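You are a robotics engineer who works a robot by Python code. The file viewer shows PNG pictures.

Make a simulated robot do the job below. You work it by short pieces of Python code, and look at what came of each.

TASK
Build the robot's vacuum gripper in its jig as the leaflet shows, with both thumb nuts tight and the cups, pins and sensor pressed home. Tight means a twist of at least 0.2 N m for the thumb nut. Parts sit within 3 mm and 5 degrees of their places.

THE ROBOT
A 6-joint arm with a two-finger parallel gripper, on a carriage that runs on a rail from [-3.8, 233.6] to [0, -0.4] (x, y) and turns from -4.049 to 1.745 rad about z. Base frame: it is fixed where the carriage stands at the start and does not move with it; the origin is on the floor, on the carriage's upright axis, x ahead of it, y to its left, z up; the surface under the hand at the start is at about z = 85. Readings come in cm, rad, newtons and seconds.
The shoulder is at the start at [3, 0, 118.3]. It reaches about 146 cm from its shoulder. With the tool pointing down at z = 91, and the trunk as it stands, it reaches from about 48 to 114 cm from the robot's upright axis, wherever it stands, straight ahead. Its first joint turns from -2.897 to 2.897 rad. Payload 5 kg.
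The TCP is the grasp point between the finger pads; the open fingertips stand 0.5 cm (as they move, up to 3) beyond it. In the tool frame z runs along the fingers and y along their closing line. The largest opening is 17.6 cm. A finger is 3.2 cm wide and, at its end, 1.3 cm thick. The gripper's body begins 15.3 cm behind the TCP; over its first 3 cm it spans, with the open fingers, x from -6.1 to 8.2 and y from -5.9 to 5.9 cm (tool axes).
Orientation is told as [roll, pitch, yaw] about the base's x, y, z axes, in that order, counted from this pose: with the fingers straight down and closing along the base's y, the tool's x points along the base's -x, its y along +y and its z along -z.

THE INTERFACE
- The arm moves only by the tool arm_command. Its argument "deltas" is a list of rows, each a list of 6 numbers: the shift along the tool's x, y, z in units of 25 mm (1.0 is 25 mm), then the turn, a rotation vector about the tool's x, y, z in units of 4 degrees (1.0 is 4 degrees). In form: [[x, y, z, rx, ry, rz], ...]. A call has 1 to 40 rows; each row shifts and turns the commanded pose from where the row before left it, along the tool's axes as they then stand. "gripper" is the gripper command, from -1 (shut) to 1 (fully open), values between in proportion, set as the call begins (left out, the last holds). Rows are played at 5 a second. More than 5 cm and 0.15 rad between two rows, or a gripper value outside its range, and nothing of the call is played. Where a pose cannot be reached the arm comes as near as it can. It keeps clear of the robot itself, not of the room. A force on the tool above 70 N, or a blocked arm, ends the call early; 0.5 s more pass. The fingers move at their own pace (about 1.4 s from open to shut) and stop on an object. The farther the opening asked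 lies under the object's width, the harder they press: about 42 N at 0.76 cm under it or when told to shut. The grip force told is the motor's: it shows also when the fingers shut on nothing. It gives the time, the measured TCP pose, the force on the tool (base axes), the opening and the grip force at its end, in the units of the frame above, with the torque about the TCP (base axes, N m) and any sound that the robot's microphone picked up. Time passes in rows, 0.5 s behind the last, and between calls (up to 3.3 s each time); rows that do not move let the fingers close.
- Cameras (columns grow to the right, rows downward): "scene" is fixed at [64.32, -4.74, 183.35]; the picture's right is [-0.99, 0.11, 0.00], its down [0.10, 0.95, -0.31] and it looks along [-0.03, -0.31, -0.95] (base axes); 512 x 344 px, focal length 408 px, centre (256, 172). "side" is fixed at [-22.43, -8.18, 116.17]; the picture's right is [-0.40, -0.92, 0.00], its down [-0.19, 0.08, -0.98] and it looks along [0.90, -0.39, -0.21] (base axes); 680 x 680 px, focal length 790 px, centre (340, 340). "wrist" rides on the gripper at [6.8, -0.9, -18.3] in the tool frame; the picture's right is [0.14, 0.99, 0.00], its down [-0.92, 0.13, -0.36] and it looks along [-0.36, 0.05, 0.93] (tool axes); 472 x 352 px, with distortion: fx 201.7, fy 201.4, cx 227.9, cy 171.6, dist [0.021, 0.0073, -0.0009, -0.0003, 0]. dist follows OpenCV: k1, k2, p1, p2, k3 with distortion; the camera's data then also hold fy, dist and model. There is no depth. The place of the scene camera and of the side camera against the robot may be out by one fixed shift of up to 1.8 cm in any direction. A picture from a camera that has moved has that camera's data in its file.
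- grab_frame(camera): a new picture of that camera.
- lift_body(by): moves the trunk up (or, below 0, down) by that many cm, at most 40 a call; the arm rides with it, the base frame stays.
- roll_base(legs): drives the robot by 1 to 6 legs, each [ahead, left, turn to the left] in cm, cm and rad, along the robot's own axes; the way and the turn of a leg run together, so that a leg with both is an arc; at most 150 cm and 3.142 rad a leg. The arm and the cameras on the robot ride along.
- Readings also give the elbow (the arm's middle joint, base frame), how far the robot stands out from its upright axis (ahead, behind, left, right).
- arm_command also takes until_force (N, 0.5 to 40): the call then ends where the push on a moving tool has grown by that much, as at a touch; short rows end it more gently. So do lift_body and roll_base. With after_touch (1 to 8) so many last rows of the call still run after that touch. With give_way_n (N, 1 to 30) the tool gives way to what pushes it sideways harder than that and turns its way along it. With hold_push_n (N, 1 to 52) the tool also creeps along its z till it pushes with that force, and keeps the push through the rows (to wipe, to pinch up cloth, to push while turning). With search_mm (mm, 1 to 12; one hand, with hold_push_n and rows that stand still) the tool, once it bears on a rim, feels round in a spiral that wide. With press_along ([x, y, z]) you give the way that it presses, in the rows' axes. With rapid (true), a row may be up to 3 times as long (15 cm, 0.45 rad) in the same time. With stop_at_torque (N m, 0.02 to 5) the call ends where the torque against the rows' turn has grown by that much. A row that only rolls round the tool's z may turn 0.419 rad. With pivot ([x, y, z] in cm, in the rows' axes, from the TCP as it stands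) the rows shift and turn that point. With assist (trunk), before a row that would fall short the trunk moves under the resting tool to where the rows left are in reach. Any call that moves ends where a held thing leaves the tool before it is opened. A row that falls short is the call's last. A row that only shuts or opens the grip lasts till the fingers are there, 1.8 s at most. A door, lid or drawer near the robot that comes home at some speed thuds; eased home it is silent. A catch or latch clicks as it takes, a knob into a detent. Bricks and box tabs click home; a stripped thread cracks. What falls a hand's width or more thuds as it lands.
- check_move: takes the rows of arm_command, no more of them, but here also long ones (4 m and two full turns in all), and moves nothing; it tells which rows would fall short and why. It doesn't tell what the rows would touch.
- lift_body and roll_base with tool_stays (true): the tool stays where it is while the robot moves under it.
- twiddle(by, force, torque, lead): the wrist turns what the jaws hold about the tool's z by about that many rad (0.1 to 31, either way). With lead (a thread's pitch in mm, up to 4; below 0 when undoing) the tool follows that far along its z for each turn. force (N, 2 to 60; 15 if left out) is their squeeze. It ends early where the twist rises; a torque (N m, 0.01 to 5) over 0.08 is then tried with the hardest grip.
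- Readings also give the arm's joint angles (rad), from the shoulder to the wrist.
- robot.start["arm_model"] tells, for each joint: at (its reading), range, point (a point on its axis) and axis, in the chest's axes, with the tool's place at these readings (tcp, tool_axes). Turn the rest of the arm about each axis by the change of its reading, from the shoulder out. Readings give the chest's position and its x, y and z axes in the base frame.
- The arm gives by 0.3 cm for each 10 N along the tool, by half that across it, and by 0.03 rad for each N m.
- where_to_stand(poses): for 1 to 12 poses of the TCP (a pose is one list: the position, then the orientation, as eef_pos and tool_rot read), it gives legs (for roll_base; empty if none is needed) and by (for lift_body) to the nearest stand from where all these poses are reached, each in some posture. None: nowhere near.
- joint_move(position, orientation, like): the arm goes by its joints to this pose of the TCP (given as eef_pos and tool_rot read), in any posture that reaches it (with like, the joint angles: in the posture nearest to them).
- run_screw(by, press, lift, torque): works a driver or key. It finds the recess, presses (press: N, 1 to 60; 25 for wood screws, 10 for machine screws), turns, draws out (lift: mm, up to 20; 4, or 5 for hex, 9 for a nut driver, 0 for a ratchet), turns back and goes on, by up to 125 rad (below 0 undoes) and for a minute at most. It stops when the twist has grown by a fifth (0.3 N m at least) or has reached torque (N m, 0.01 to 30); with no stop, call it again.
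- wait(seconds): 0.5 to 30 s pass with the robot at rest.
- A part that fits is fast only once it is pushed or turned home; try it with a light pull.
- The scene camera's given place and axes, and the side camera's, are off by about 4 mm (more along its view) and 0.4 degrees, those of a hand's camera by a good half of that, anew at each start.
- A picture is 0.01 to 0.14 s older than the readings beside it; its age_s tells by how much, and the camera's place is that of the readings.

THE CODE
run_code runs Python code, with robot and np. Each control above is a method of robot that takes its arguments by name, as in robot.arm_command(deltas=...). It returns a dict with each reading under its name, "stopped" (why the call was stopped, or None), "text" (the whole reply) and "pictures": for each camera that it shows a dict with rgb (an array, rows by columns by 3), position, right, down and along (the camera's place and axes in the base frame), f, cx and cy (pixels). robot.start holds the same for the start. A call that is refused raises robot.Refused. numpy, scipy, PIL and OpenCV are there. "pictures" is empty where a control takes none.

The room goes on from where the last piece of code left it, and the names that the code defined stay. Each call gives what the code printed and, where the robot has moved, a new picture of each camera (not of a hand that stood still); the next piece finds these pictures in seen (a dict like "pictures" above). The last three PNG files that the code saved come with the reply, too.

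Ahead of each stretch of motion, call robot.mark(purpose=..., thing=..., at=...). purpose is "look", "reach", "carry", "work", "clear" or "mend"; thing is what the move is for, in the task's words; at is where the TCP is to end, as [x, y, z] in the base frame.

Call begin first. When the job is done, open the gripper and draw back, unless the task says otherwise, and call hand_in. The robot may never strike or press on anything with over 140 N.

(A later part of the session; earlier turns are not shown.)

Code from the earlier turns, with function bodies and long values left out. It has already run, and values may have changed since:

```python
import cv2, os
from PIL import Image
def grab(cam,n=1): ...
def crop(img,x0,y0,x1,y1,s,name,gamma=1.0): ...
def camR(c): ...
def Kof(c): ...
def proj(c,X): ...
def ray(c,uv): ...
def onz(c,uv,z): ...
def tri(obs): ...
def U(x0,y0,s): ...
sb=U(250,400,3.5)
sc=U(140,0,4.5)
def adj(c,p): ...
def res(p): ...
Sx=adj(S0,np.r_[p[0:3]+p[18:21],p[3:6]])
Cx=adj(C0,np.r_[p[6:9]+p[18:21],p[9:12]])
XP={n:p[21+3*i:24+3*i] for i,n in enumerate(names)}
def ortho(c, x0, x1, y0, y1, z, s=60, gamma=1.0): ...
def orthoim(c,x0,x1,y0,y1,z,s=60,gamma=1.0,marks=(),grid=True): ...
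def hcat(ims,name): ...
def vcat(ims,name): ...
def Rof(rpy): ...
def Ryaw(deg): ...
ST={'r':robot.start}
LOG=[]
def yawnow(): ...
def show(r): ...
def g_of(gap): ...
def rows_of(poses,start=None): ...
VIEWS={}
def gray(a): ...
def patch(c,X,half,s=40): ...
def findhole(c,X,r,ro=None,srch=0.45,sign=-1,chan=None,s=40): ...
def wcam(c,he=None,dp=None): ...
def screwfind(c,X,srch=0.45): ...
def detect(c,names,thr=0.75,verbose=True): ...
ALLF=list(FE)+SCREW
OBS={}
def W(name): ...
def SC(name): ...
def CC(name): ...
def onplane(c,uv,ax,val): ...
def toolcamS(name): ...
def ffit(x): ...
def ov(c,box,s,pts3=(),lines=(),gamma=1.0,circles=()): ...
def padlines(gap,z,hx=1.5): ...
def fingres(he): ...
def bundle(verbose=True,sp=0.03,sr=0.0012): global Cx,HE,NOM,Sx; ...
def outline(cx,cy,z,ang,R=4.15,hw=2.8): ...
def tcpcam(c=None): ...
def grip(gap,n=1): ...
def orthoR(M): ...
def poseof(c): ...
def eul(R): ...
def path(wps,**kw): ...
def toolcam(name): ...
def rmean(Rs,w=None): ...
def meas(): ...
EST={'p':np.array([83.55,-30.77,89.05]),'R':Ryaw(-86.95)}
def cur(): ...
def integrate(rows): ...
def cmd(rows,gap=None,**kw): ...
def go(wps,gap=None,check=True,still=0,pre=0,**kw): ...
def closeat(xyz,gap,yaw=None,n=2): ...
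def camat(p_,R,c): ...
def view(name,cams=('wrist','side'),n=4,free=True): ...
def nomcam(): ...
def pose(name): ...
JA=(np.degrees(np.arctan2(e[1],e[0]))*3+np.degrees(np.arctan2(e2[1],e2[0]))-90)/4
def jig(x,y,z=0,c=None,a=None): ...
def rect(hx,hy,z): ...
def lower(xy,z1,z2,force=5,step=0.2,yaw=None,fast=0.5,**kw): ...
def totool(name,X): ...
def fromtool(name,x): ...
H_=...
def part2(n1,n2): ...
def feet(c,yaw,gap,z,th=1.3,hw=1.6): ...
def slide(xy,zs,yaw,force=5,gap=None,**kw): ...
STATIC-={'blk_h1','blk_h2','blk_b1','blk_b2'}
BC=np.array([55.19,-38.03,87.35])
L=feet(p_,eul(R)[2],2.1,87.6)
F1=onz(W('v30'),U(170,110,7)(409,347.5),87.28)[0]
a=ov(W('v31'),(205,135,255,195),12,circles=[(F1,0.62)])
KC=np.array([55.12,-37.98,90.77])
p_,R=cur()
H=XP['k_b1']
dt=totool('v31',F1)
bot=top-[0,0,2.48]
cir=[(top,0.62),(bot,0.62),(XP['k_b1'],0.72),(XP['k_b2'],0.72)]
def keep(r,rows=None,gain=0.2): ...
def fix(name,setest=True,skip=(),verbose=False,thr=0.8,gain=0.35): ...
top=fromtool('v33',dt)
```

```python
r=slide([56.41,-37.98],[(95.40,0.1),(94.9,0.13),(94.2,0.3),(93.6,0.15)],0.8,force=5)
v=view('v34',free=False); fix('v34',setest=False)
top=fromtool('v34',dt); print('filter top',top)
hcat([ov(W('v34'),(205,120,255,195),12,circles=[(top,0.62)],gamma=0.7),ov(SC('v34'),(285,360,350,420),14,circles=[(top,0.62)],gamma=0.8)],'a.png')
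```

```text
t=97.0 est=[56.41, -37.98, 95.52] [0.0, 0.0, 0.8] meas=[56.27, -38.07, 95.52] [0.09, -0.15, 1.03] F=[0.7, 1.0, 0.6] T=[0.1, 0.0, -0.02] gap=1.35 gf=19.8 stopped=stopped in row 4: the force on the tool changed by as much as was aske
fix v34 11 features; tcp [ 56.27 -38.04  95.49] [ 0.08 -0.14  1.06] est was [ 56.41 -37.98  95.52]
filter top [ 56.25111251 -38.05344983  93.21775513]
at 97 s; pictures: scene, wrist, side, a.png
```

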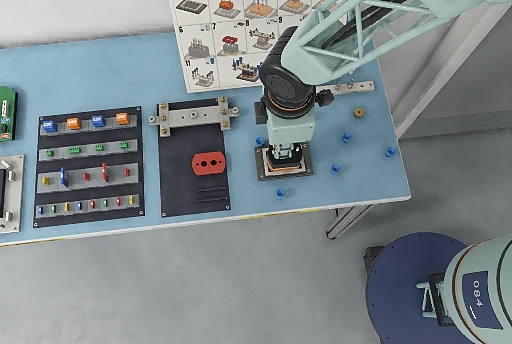

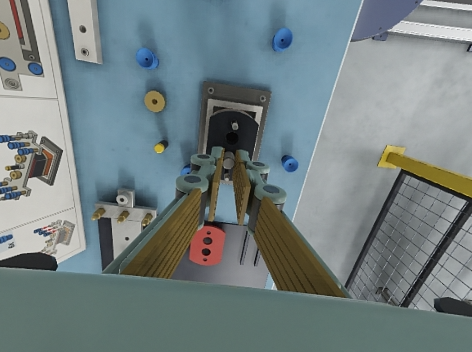

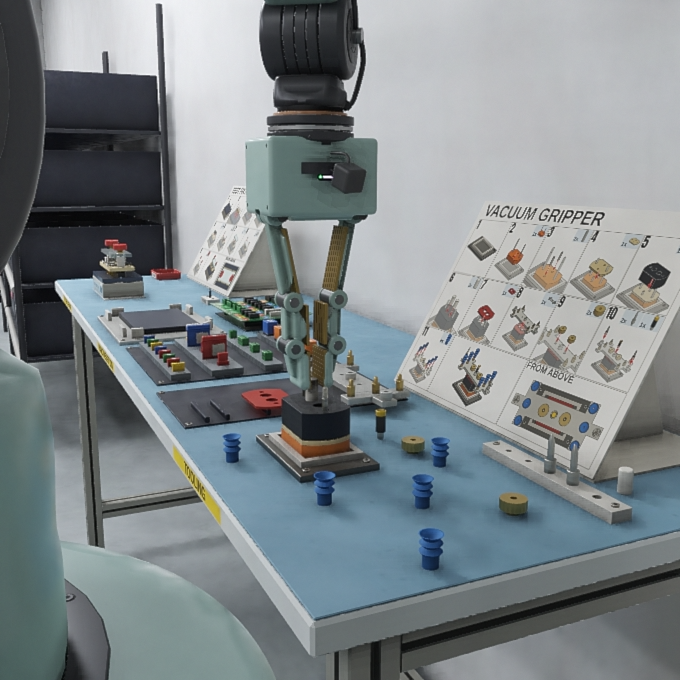

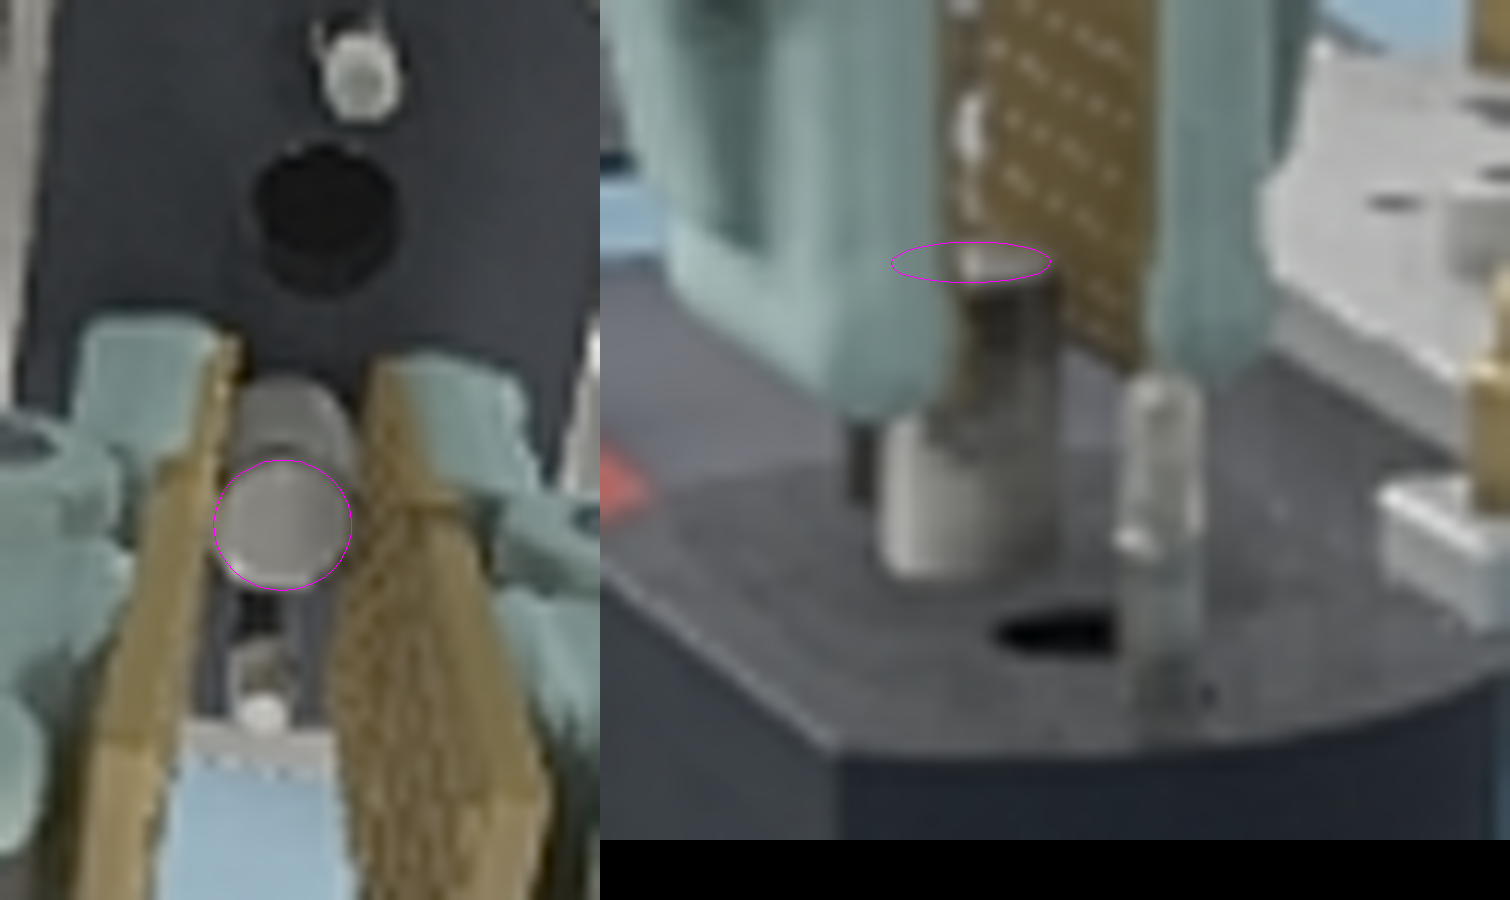

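```python
for n in('v32','v33','v34'):
    Y,q,s_=findhole(W(n),np.r_[XP['k_b2'][:2],90.84],0.72,0.95); 
    T_,q2,s2=findhole(W(n),fromtool(n,dt),0.62,0.75,sign=1,srch=0.25)
    print(n,'near pocket',Y.round(3),round(s_,2),'=> far pocket',(Y+[2.41,0.02,0]).round(3),'insert',fromtool(n,dt).round(3),None if T_ is None else T_.round(3),round(s2,2))
t=np.linspace(0,1,2)
cir=[(fromtool('v34',dt),0.62),(fromtool('v34',dt+[0,0,0.08]),0.69),(fromtool('v34',dt+[0,0,2.35]),0.69),(np.array([56.31,-37.98,90.84]),0.72)]
ov(W('v34'),(213,143,245,175),30,circles=cir,gamma=0.6).save('a.png')
```

```text
v32 near pocket [ 53.946 -38.017  90.84 ] 0.95 => far pocket [ 56.356 -37.997  90.84 ] insert [ 56.344 -37.801  94.154] [ 56.399 -37.834  94.154] 0.71
v33 near pocket [ 53.958 -37.987  90.84 ] 0.91 => far pocket [ 56.368 -37.967  90.84 ] insert [ 56.243 -37.989  93.204] [ 56.267 -38.025  93.204] 0.82
v34 near pocket [ 53.951 -38.002  90.84 ] 0.92 => far pocket [ 56.361 -37.982  90.84 ] insert [ 56.251 -38.053  93.218] [ 56.278 -38.085  93.218] 0.79
at 97 s; pictures: a.png
```

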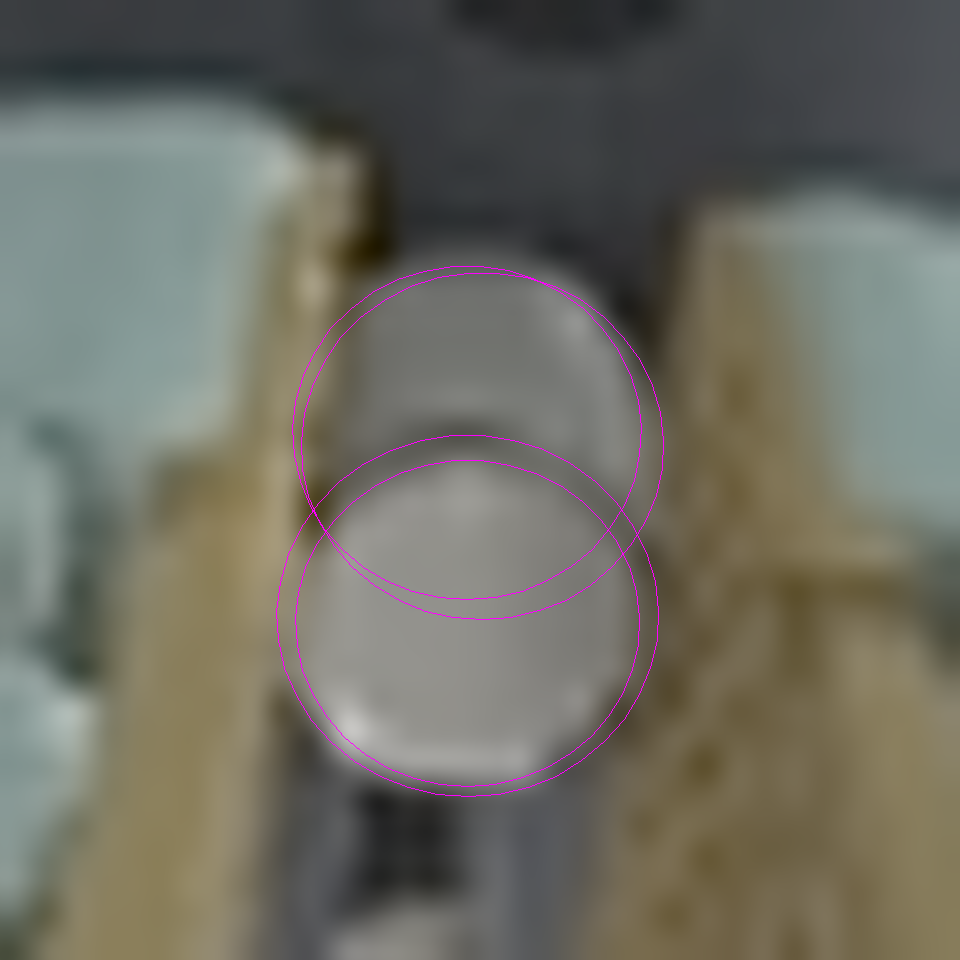

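```python
EST['p']=pose('v34')[0]; p_,R=cur()
r=cmd(rows_of([(p_+[0.03,0.01,0.1],R),(p_+[0.14,0.06,0.1],R)]),gap=0.65)
r=cmd([[0.]*6]*3,hold_push_n=8,search_mm=2)
v=view('v35',free=False); fix('v35',setest=False)
top=fromtool('v35',dt); print('filter top',top)
hcat([ov(W('v35'),(205,120,255,195),12,circles=[(top,0.62)],gamma=0.7),ov(SC('v35'),(285,360,350,420),14,circles=[(top,0.62)],gamma=0.8)],'a.png')
```

```text
t=97.7 est=[56.43, -38.01, 95.59] [0.02, -0.02, 0.84] meas=[56.47, -38.11, 95.59] [0.09, -0.1, 1.0] F=[-0.4, -0.5, 0.4] T=[0.0, 0.06, -0.02] gap=1.35 gf=41.7 stopped=None
t=101.1 est=[56.5, -38.01, 93.86] [0.03, -0.19, 0.75] meas=[56.49, -38.0, 93.87] [0.03, -0.26, 0.71] F=[-0.5, 0.5, 0.3] T=[0.02, -0.03, 0.0] gap=1.35 gf=41.5 stopped=stopped in row 3: it sank and bears again, or is held from two sides; 
     {'mean force': [-0.52, 0.37, 3.16], 'the tool went since the first touch': [0.01, 0.04, -1.6]}
fix v35 11 features; tcp [ 56.5  -38.    93.87] [ 0.01 -0.24  0.8 ] est was [ 56.5  -38.01  93.86]
filter top [ 56.48087333 -38.01007507  91.59203719]
at 101 s; pictures: scene, wrist, side, a.png
```

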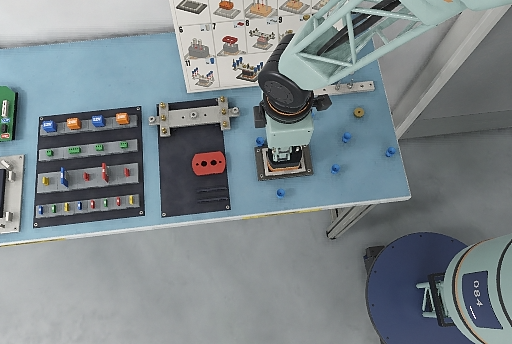

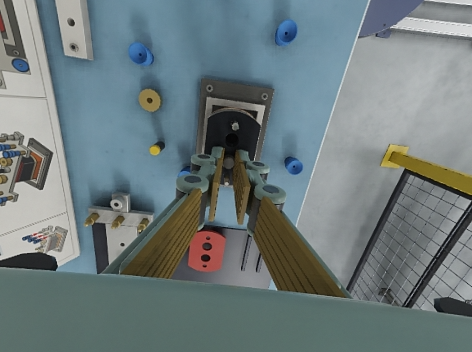

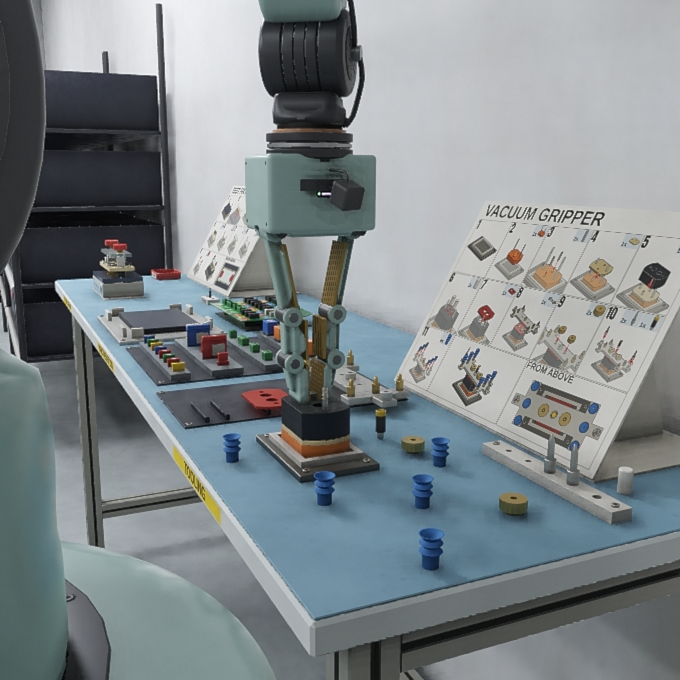

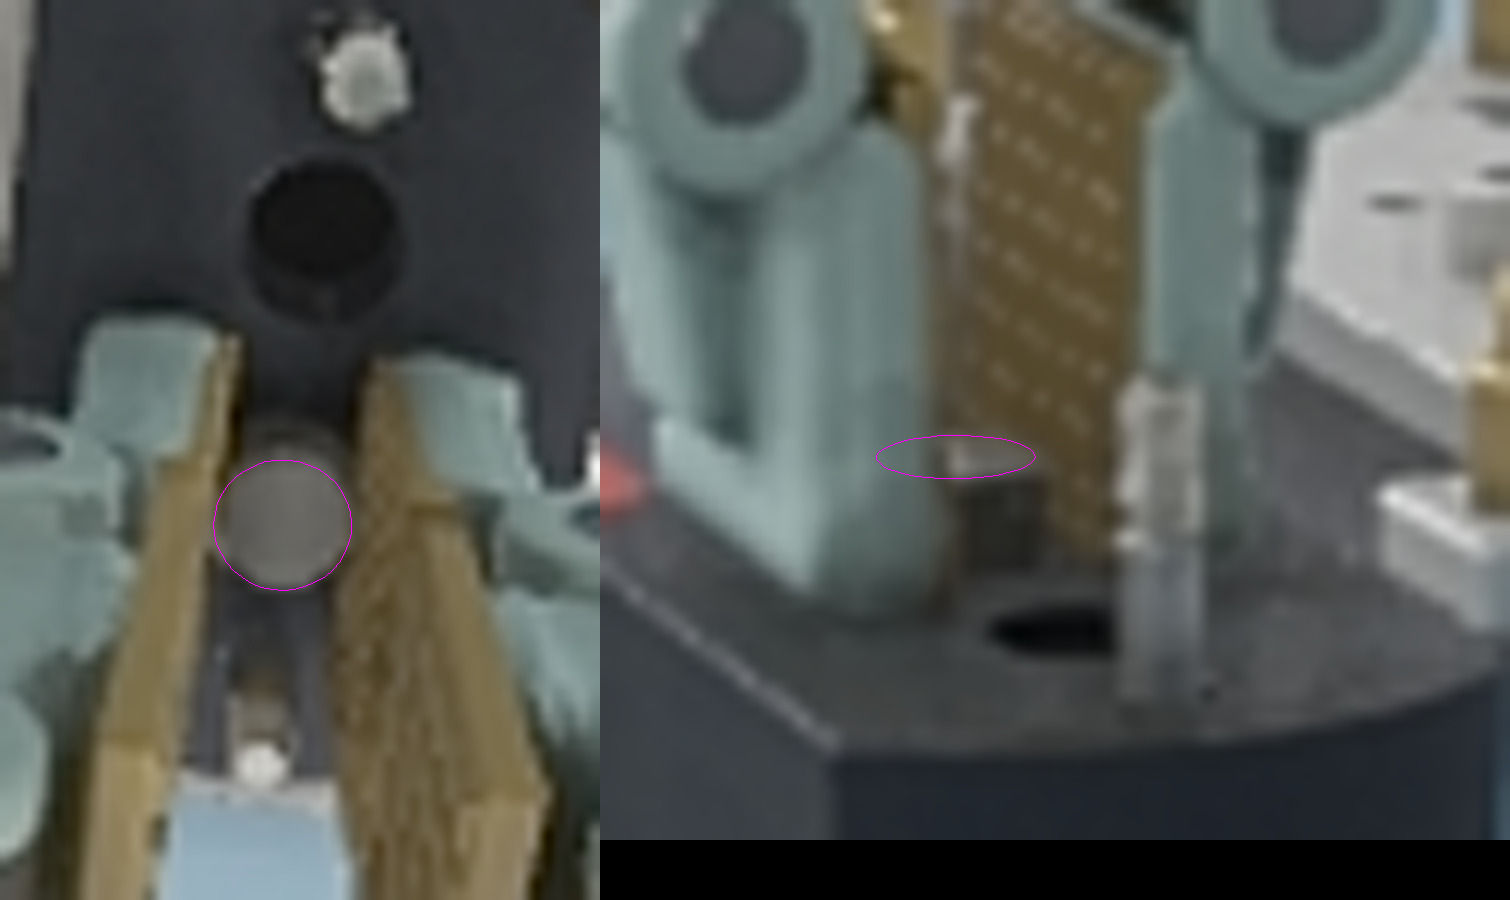

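```python
def plane(c,a,b):
    n=np.cross(ray(c,a)[0],ray(c,b)[0]); n/=np.linalg.norm(n); return n,n@c['position']
n1,d1=plane(Cx,sc(907,345),sc(935,0)); n2,d2=plane(Sx,sb(1200,277),sb(1355,0))
for z in(85.3,90,95,100,105,110):
    xy=np.linalg.solve([n1[:2],n2[:2]],[d1-n1[2]*z,d2-n2[2]*z]); print(z,xy.round(2))
print(XP['filt2'],XP['pin1'],XP['pin2'])
F2=XP['filt2']
L=feet(F2,-20,2.1,86.7)+feet(F2,-20,2.1,90.7,2.6,2.0)
hcat([ov(Sx,(570,400,680,530),6,lines=L),ov(Cx,(320,40,385,105),12,lines=L)],'a.png')
```

```text
85.3 [ 36.59 -60.46]
90 [ 36.61 -63.51]
95 [ 36.62 -66.76]
100 [ 36.64 -70.  ]
105 [ 36.65 -73.25]
110 [ 36.67 -76.49]
[ 33.71987673 -61.83733951  87.23870258] [ 38.67565503 -56.73823214  89.95812355] [ 35.28225226 -56.7970531   89.99102446]
at 101 s; pictures: a.png
```

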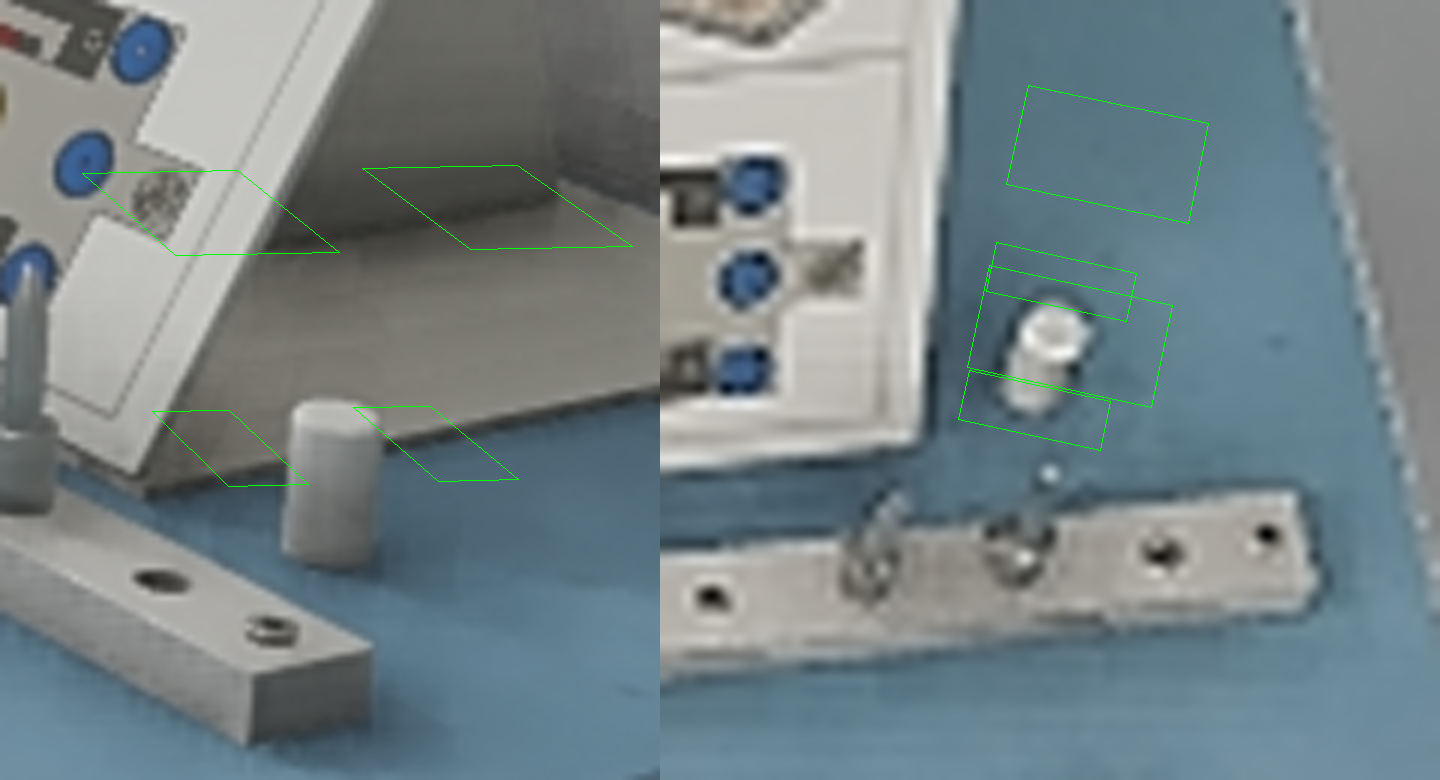

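```python
EST['p']=pose('v35')[0]; EST['R']=rmean([EST['R'],Ryaw(0.8)])
p_,R=cur()
robot.mark(purpose='clear',thing='first white filter insert',at=[p_[0],p_[1],97.2])
r=go([(p_[0],p_[1],97.2,0.8)],gap=2.1,pre=1,v=14)
v=view('v36'); fix('v36')
hcat([ov(W('v36'),(205,110,255,185),12,gamma=0.7),ov(SC('v36'),(285,360,350,420),14,gamma=0.8)],'a.png')
robot.mark(purpose='reach',thing='second white filter insert',at=[F2[0],F2[1],89.6])
r=go([(F2[0],F2[1],97.2,-15),(F2[0],F2[1],91.3,-15)],v=18,blend=3.0)
v=view('v37',('wrist','side')); fix('v37',verbose=True)
p_,R=pose('v37')
L=feet(p_,eul(R)[2],2.1,87.3)
hcat([ov(W('v37'),(170,110,290,210),7,lines=L,circles=[(XP['filt2'],0.62)]),ov(SC('v37'),(580,410,680,510),7,circles=[(XP['filt2'],0.62),(XP['filt2']-[0,0,2.45],0.62)])],'b.png')
```

```text
t=102.8 est=[56.5, -37.99, 97.19] [-0.01, -0.06, 0.79] meas=[56.5, -37.95, 97.14] [-0.03, -0.28, 0.74] F=[0.3, 0.4, 0.1] T=[-0.01, -0.03, 0.01] gap=2.15 gf=0.2 stopped=None
fix v36 11 features; tcp [ 56.49 -37.97  97.21] [-0.01 -0.22  0.78] est was [ 56.5  -37.99  97.19]
t=105.9 est=[33.73, -61.86, 91.27] [0.01, -0.03, -14.97] meas=[33.78, -61.97, 91.16] [0.05, -0.16, -14.83] F=[-0.4, -0.3, 0.7] T=[0.02, -0.02, 0.01] gap=2.15 gf=0.0 stopped=None
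rms 0.54 fing 0.94 HE [-0.1329 -0.1055 -0.0629  0.0016  0.0005 -0.0009] +- [0.0229 0.022  0.0417 0.0007 0.0007 0.0008]
DP {'v36': [-0.0265, -0.0015, 0.0386, 0.0, -0.0009, 0.0003], 'v37': [0.0518, 0.0142, 0.0166, 0.0006, -0.0008, 0.0001]}
fix v37 6 features; tcp [ 33.82 -61.89  91.24] [  0.07  -0.13 -14.89] est was [ 33.73 -61.86  91.27]
at 106 s; pictures: scene, wrist, side, a.png, b.png
```

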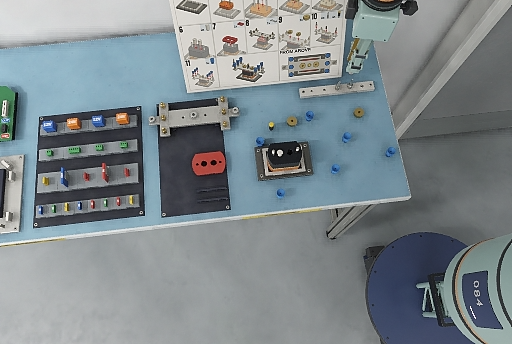

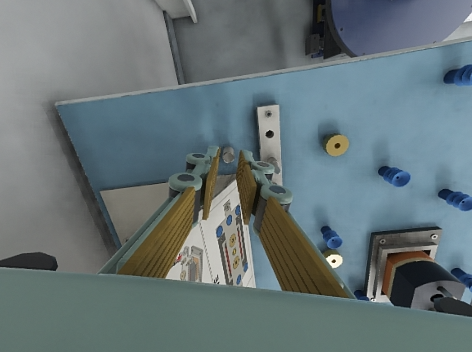

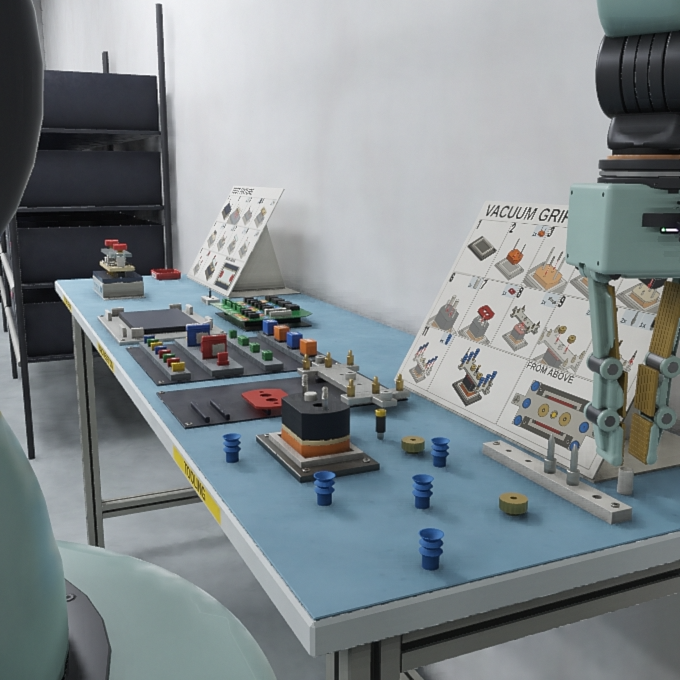

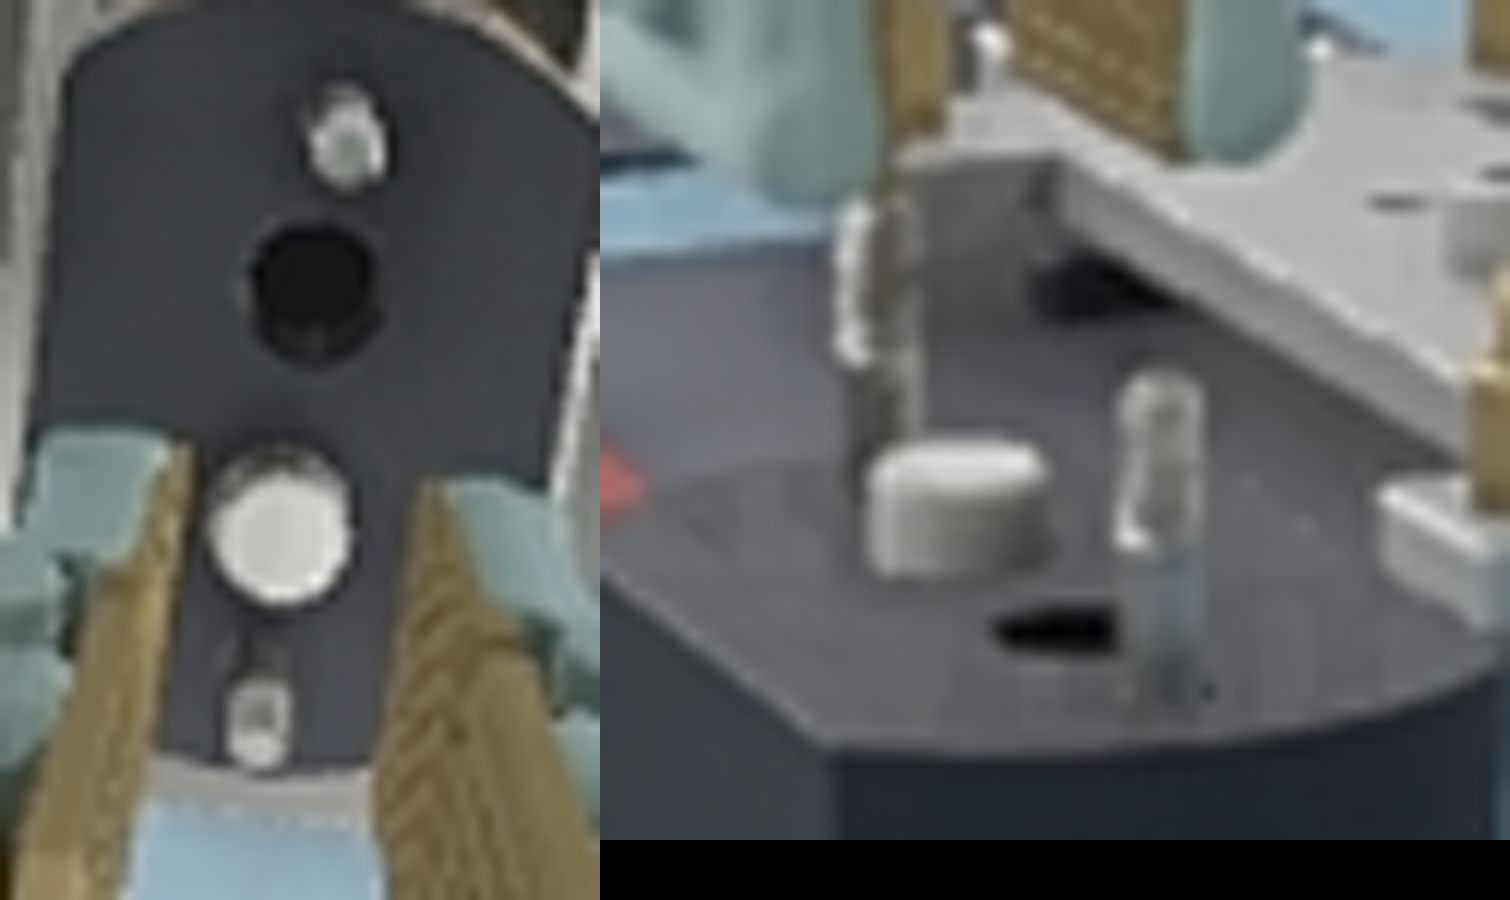

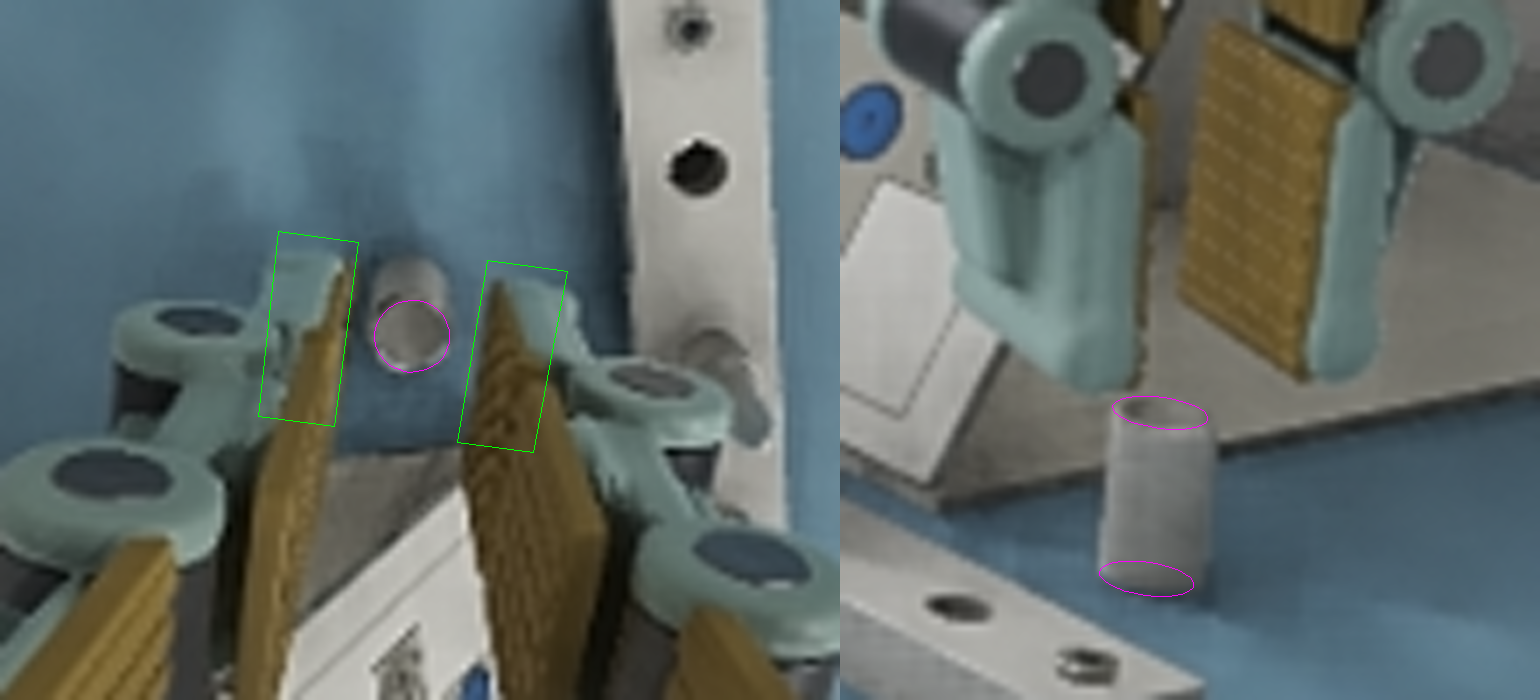

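```python
ks=[k for k in VIEWS if 'side' in VIEWS[k] and k not in('v37',)]
Sm=np.median([VIEWS[k]['side']['rgb'] for k in ks],0)
M=np.array([[2.0,0,-2*40],[0,2.0,-2*400],[0,0,1]])@H_
out=cv2.warpPerspective(Sm.astype(np.float32),M,(1880,720),flags=cv2.INTER_LANCZOS4)
Image.fromarray(np.clip((out-40)*1.4,0,255).astype(np.uint8)).save('a.png')
# leaflet plane from its corners, rectified from the wrist view at the start
O=np.array([78.5,-59.8,85.35]); ex=np.array([36.6,-60.46,85.3])-O; ex/=np.linalg.norm(ex); ey=np.array([0.08,-16.03,24.7]); ey-=ex*(ex@ey); ey/=np.linalg.norm(ey)
def leaf(c,u0,u1,v0,v1,s):
    us_=u0+np.arange(int((u1-u0)*s))/s; vs_=v1-np.arange(int((v1-v0)*s))/s
    A,B=np.meshgrid(us_,vs_); uv=proj(c,O+A.reshape(-1,1)*ex+B.reshape(-1,1)*ey).astype(np.float32)
    return Image.fromarray(np.clip(cv2.remap(np.asarray(c['rgb'],np.float32),uv[:,0].reshape(A.shape),uv[:,1].reshape(A.shape),cv2.INTER_LANCZOS4),0,255).astype(np.uint8))
leaf(W('v0'),0,27,9,21,65).save('b.png')
ov(Sx,(230,380,310,420),18).save('c.png')
```

```text
at 106 s; pictures: a.png, b.png, c.png
```

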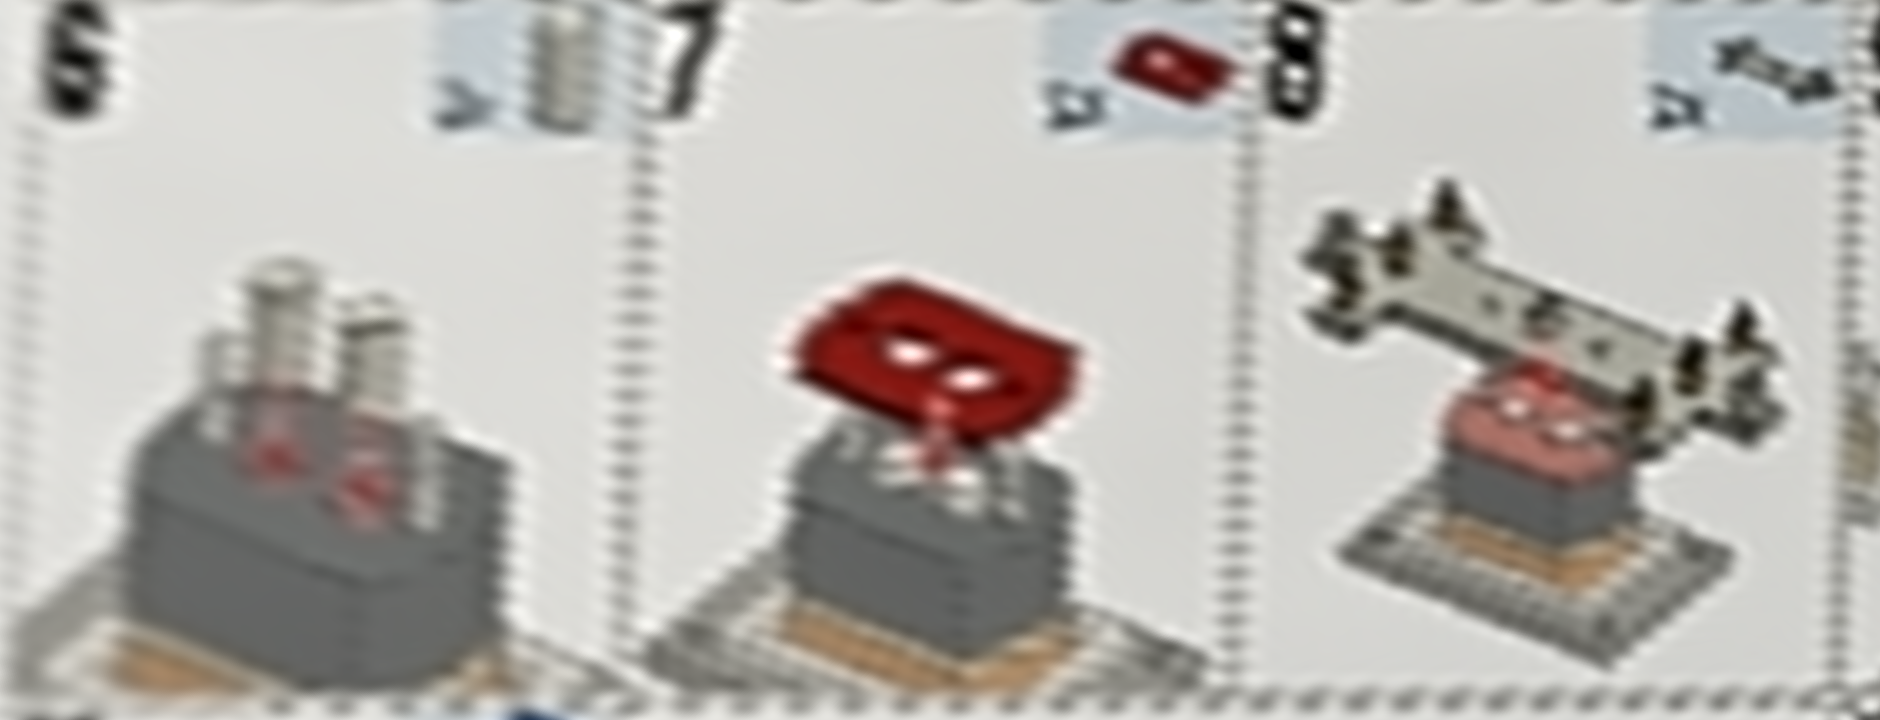

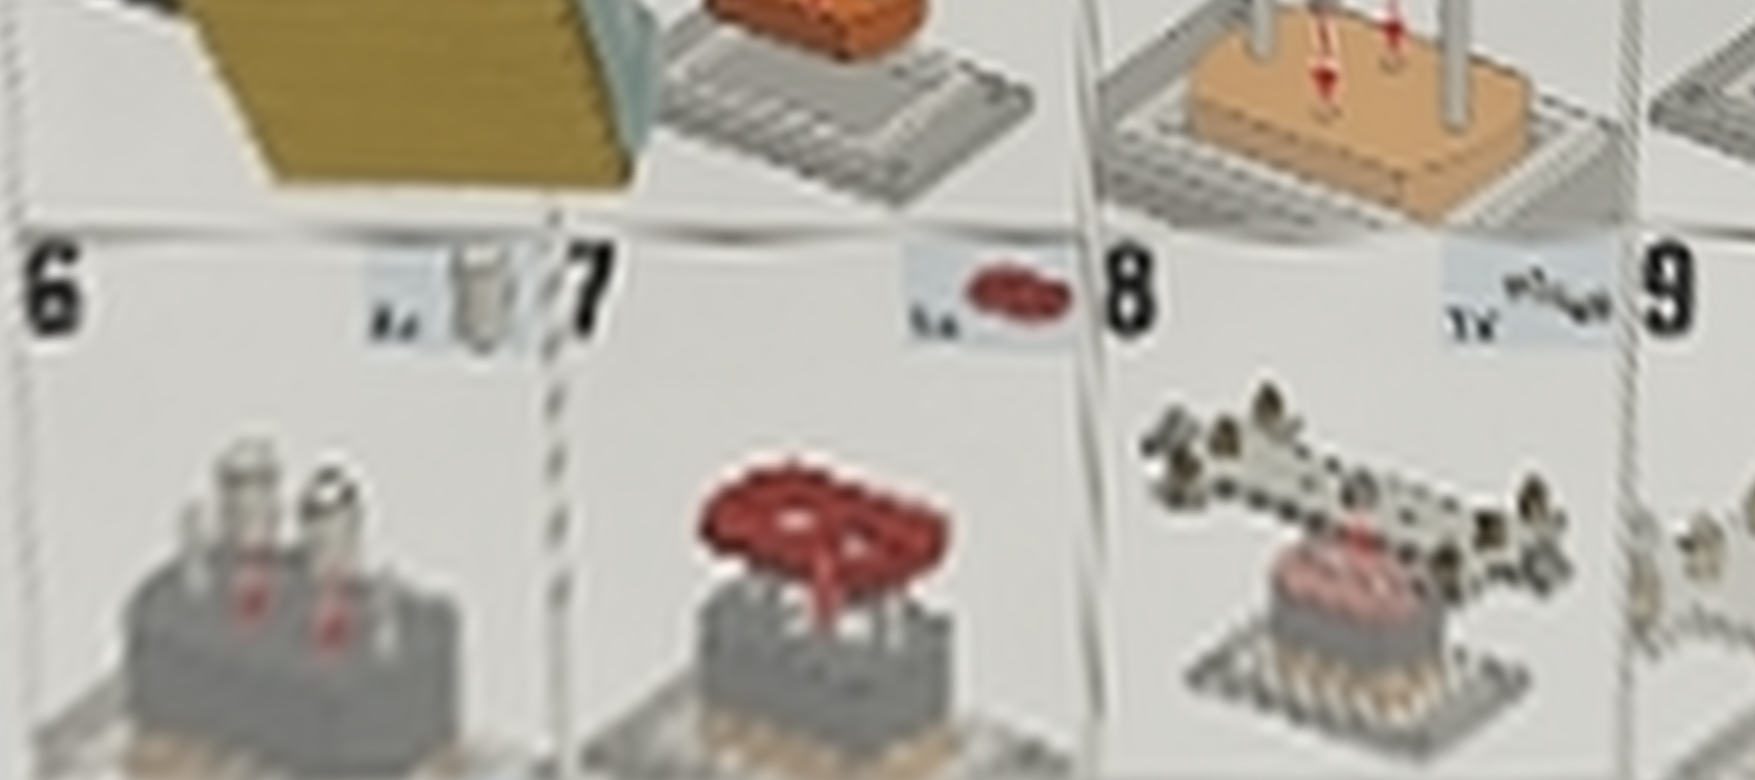

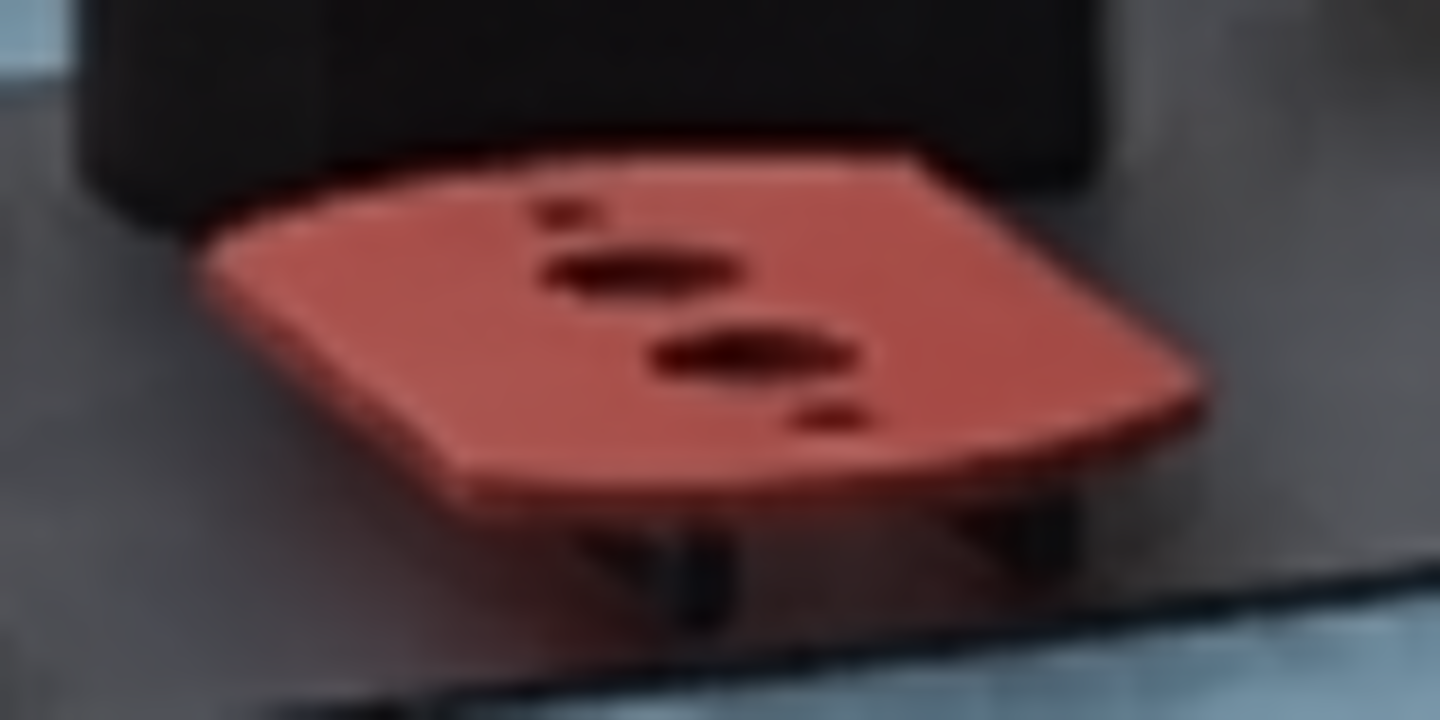

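```python
F2=onz(W('v37'),U(170,110,7)(409,336),87.26)[0]; print(F2)
r=go([(F2[0],F2[1],89.72,-15)],v=6)
r=closeat([F2[0],F2[1],None],0.7,n=2)
v=view('v38'); fix('v38')
a=ov(W('v38'),(205,135,255,195),12,circles=[(F2,0.62)]); print('in tool',totool('v38',F2))
assert 1.0<ST['r']['finger_gap']<1.6
Y=findhole(W('v36'),np.r_[XP['k_b2'][:2],90.84],0.72,0.95)[0]; Y2=findhole(W('v36'),np.array([56.45,-38,91.56]),0.62,0.9,sign=1)[0]; print('pocket',Y,'first insert',Y2)
p_,R=cur(); H=Y
robot.mark(purpose='carry',thing='second white filter insert into the black block',at=[H[0],H[1],94.0])
r=go([(p_[0],p_[1],97.0,-15),(H[0]-6,H[1]-7,99.4,-3),(H[0],H[1],99.4,0.8),(H[0],H[1],96.3,0.8)],v=18,blend=2.5)
v=view('v39'); fix('v39')
dt=totool('v38',F2); top=fromtool('v39',dt); bot=fromtool('v39',dt+[0,0,2.4]); print(top,bot,H)
cir=[(top,0.62),(bot,0.69),(H,0.72),(Y2,0.62)]
hcat([a,ov(W('v39'),(205,130,255,205),12,circles=cir,gamma=0.7)],'a.png')
ov(SC('v39'),(285,360,350,420),16,circles=cir,gamma=0.8).save('b.png')
```

```text
[ 33.67092342 -61.88605775  87.26      ]
t=107.1 est=[33.69, -61.87, 89.69] [-0.0, -0.03, -14.98] meas=[33.79, -61.81, 89.59] [-0.01, -0.16, -14.9] F=[0.7, 0.0, 0.1] T=[0.03, 0.04, -0.03] gap=2.15 gf=0.1 stopped=None
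t=108.2 est=[33.66, -61.9, 89.69] [0.0, -0.07, -14.95] meas=[33.61, -61.94, 89.68] [0.02, -0.2, -14.85] F=[-0.1, -0.2, 0.1] T=[0.03, -0.05, 0.02] gap=1.4 gf=24.7 stopped=None
     {'mean force': [0.12, 0.05, 0.11]}
fix v38 5 features; tcp [ 33.67 -61.88  89.64] [ -0.    -0.12 -14.87] est was [ 33.66 -61.9   89.69]
in tool [-1.90076175e-03 -5.83762112e-03  2.38069796e+00]
pocket [ 54.04710975 -38.00071915  90.84      ] first insert [ 56.4712442  -37.96238038  91.56      ]
t=111.8 est=[54.06, -38.01, 96.35] [0.05, -0.02, 0.78] meas=[54.11, -38.04, 96.56] [0.24, -0.08, 0.7] F=[-1.1, 1.2, 0.4] T=[0.05, 0.04, 0.01] gap=1.4 gf=25.0 stopped=None
fix v39 10 features; tcp [ 54.05 -38.04  96.45] [ 0.15 -0.04  0.68] est was [ 54.06 -38.01  96.35]
[ 54.05578973 -38.0434156   94.07100212] [ 54.05756274 -38.0371219   91.67101102] [ 54.04710975 -38.00071915  90.84      ]
at 112 s; pictures: scene, wrist, side, a.png, b.png
```

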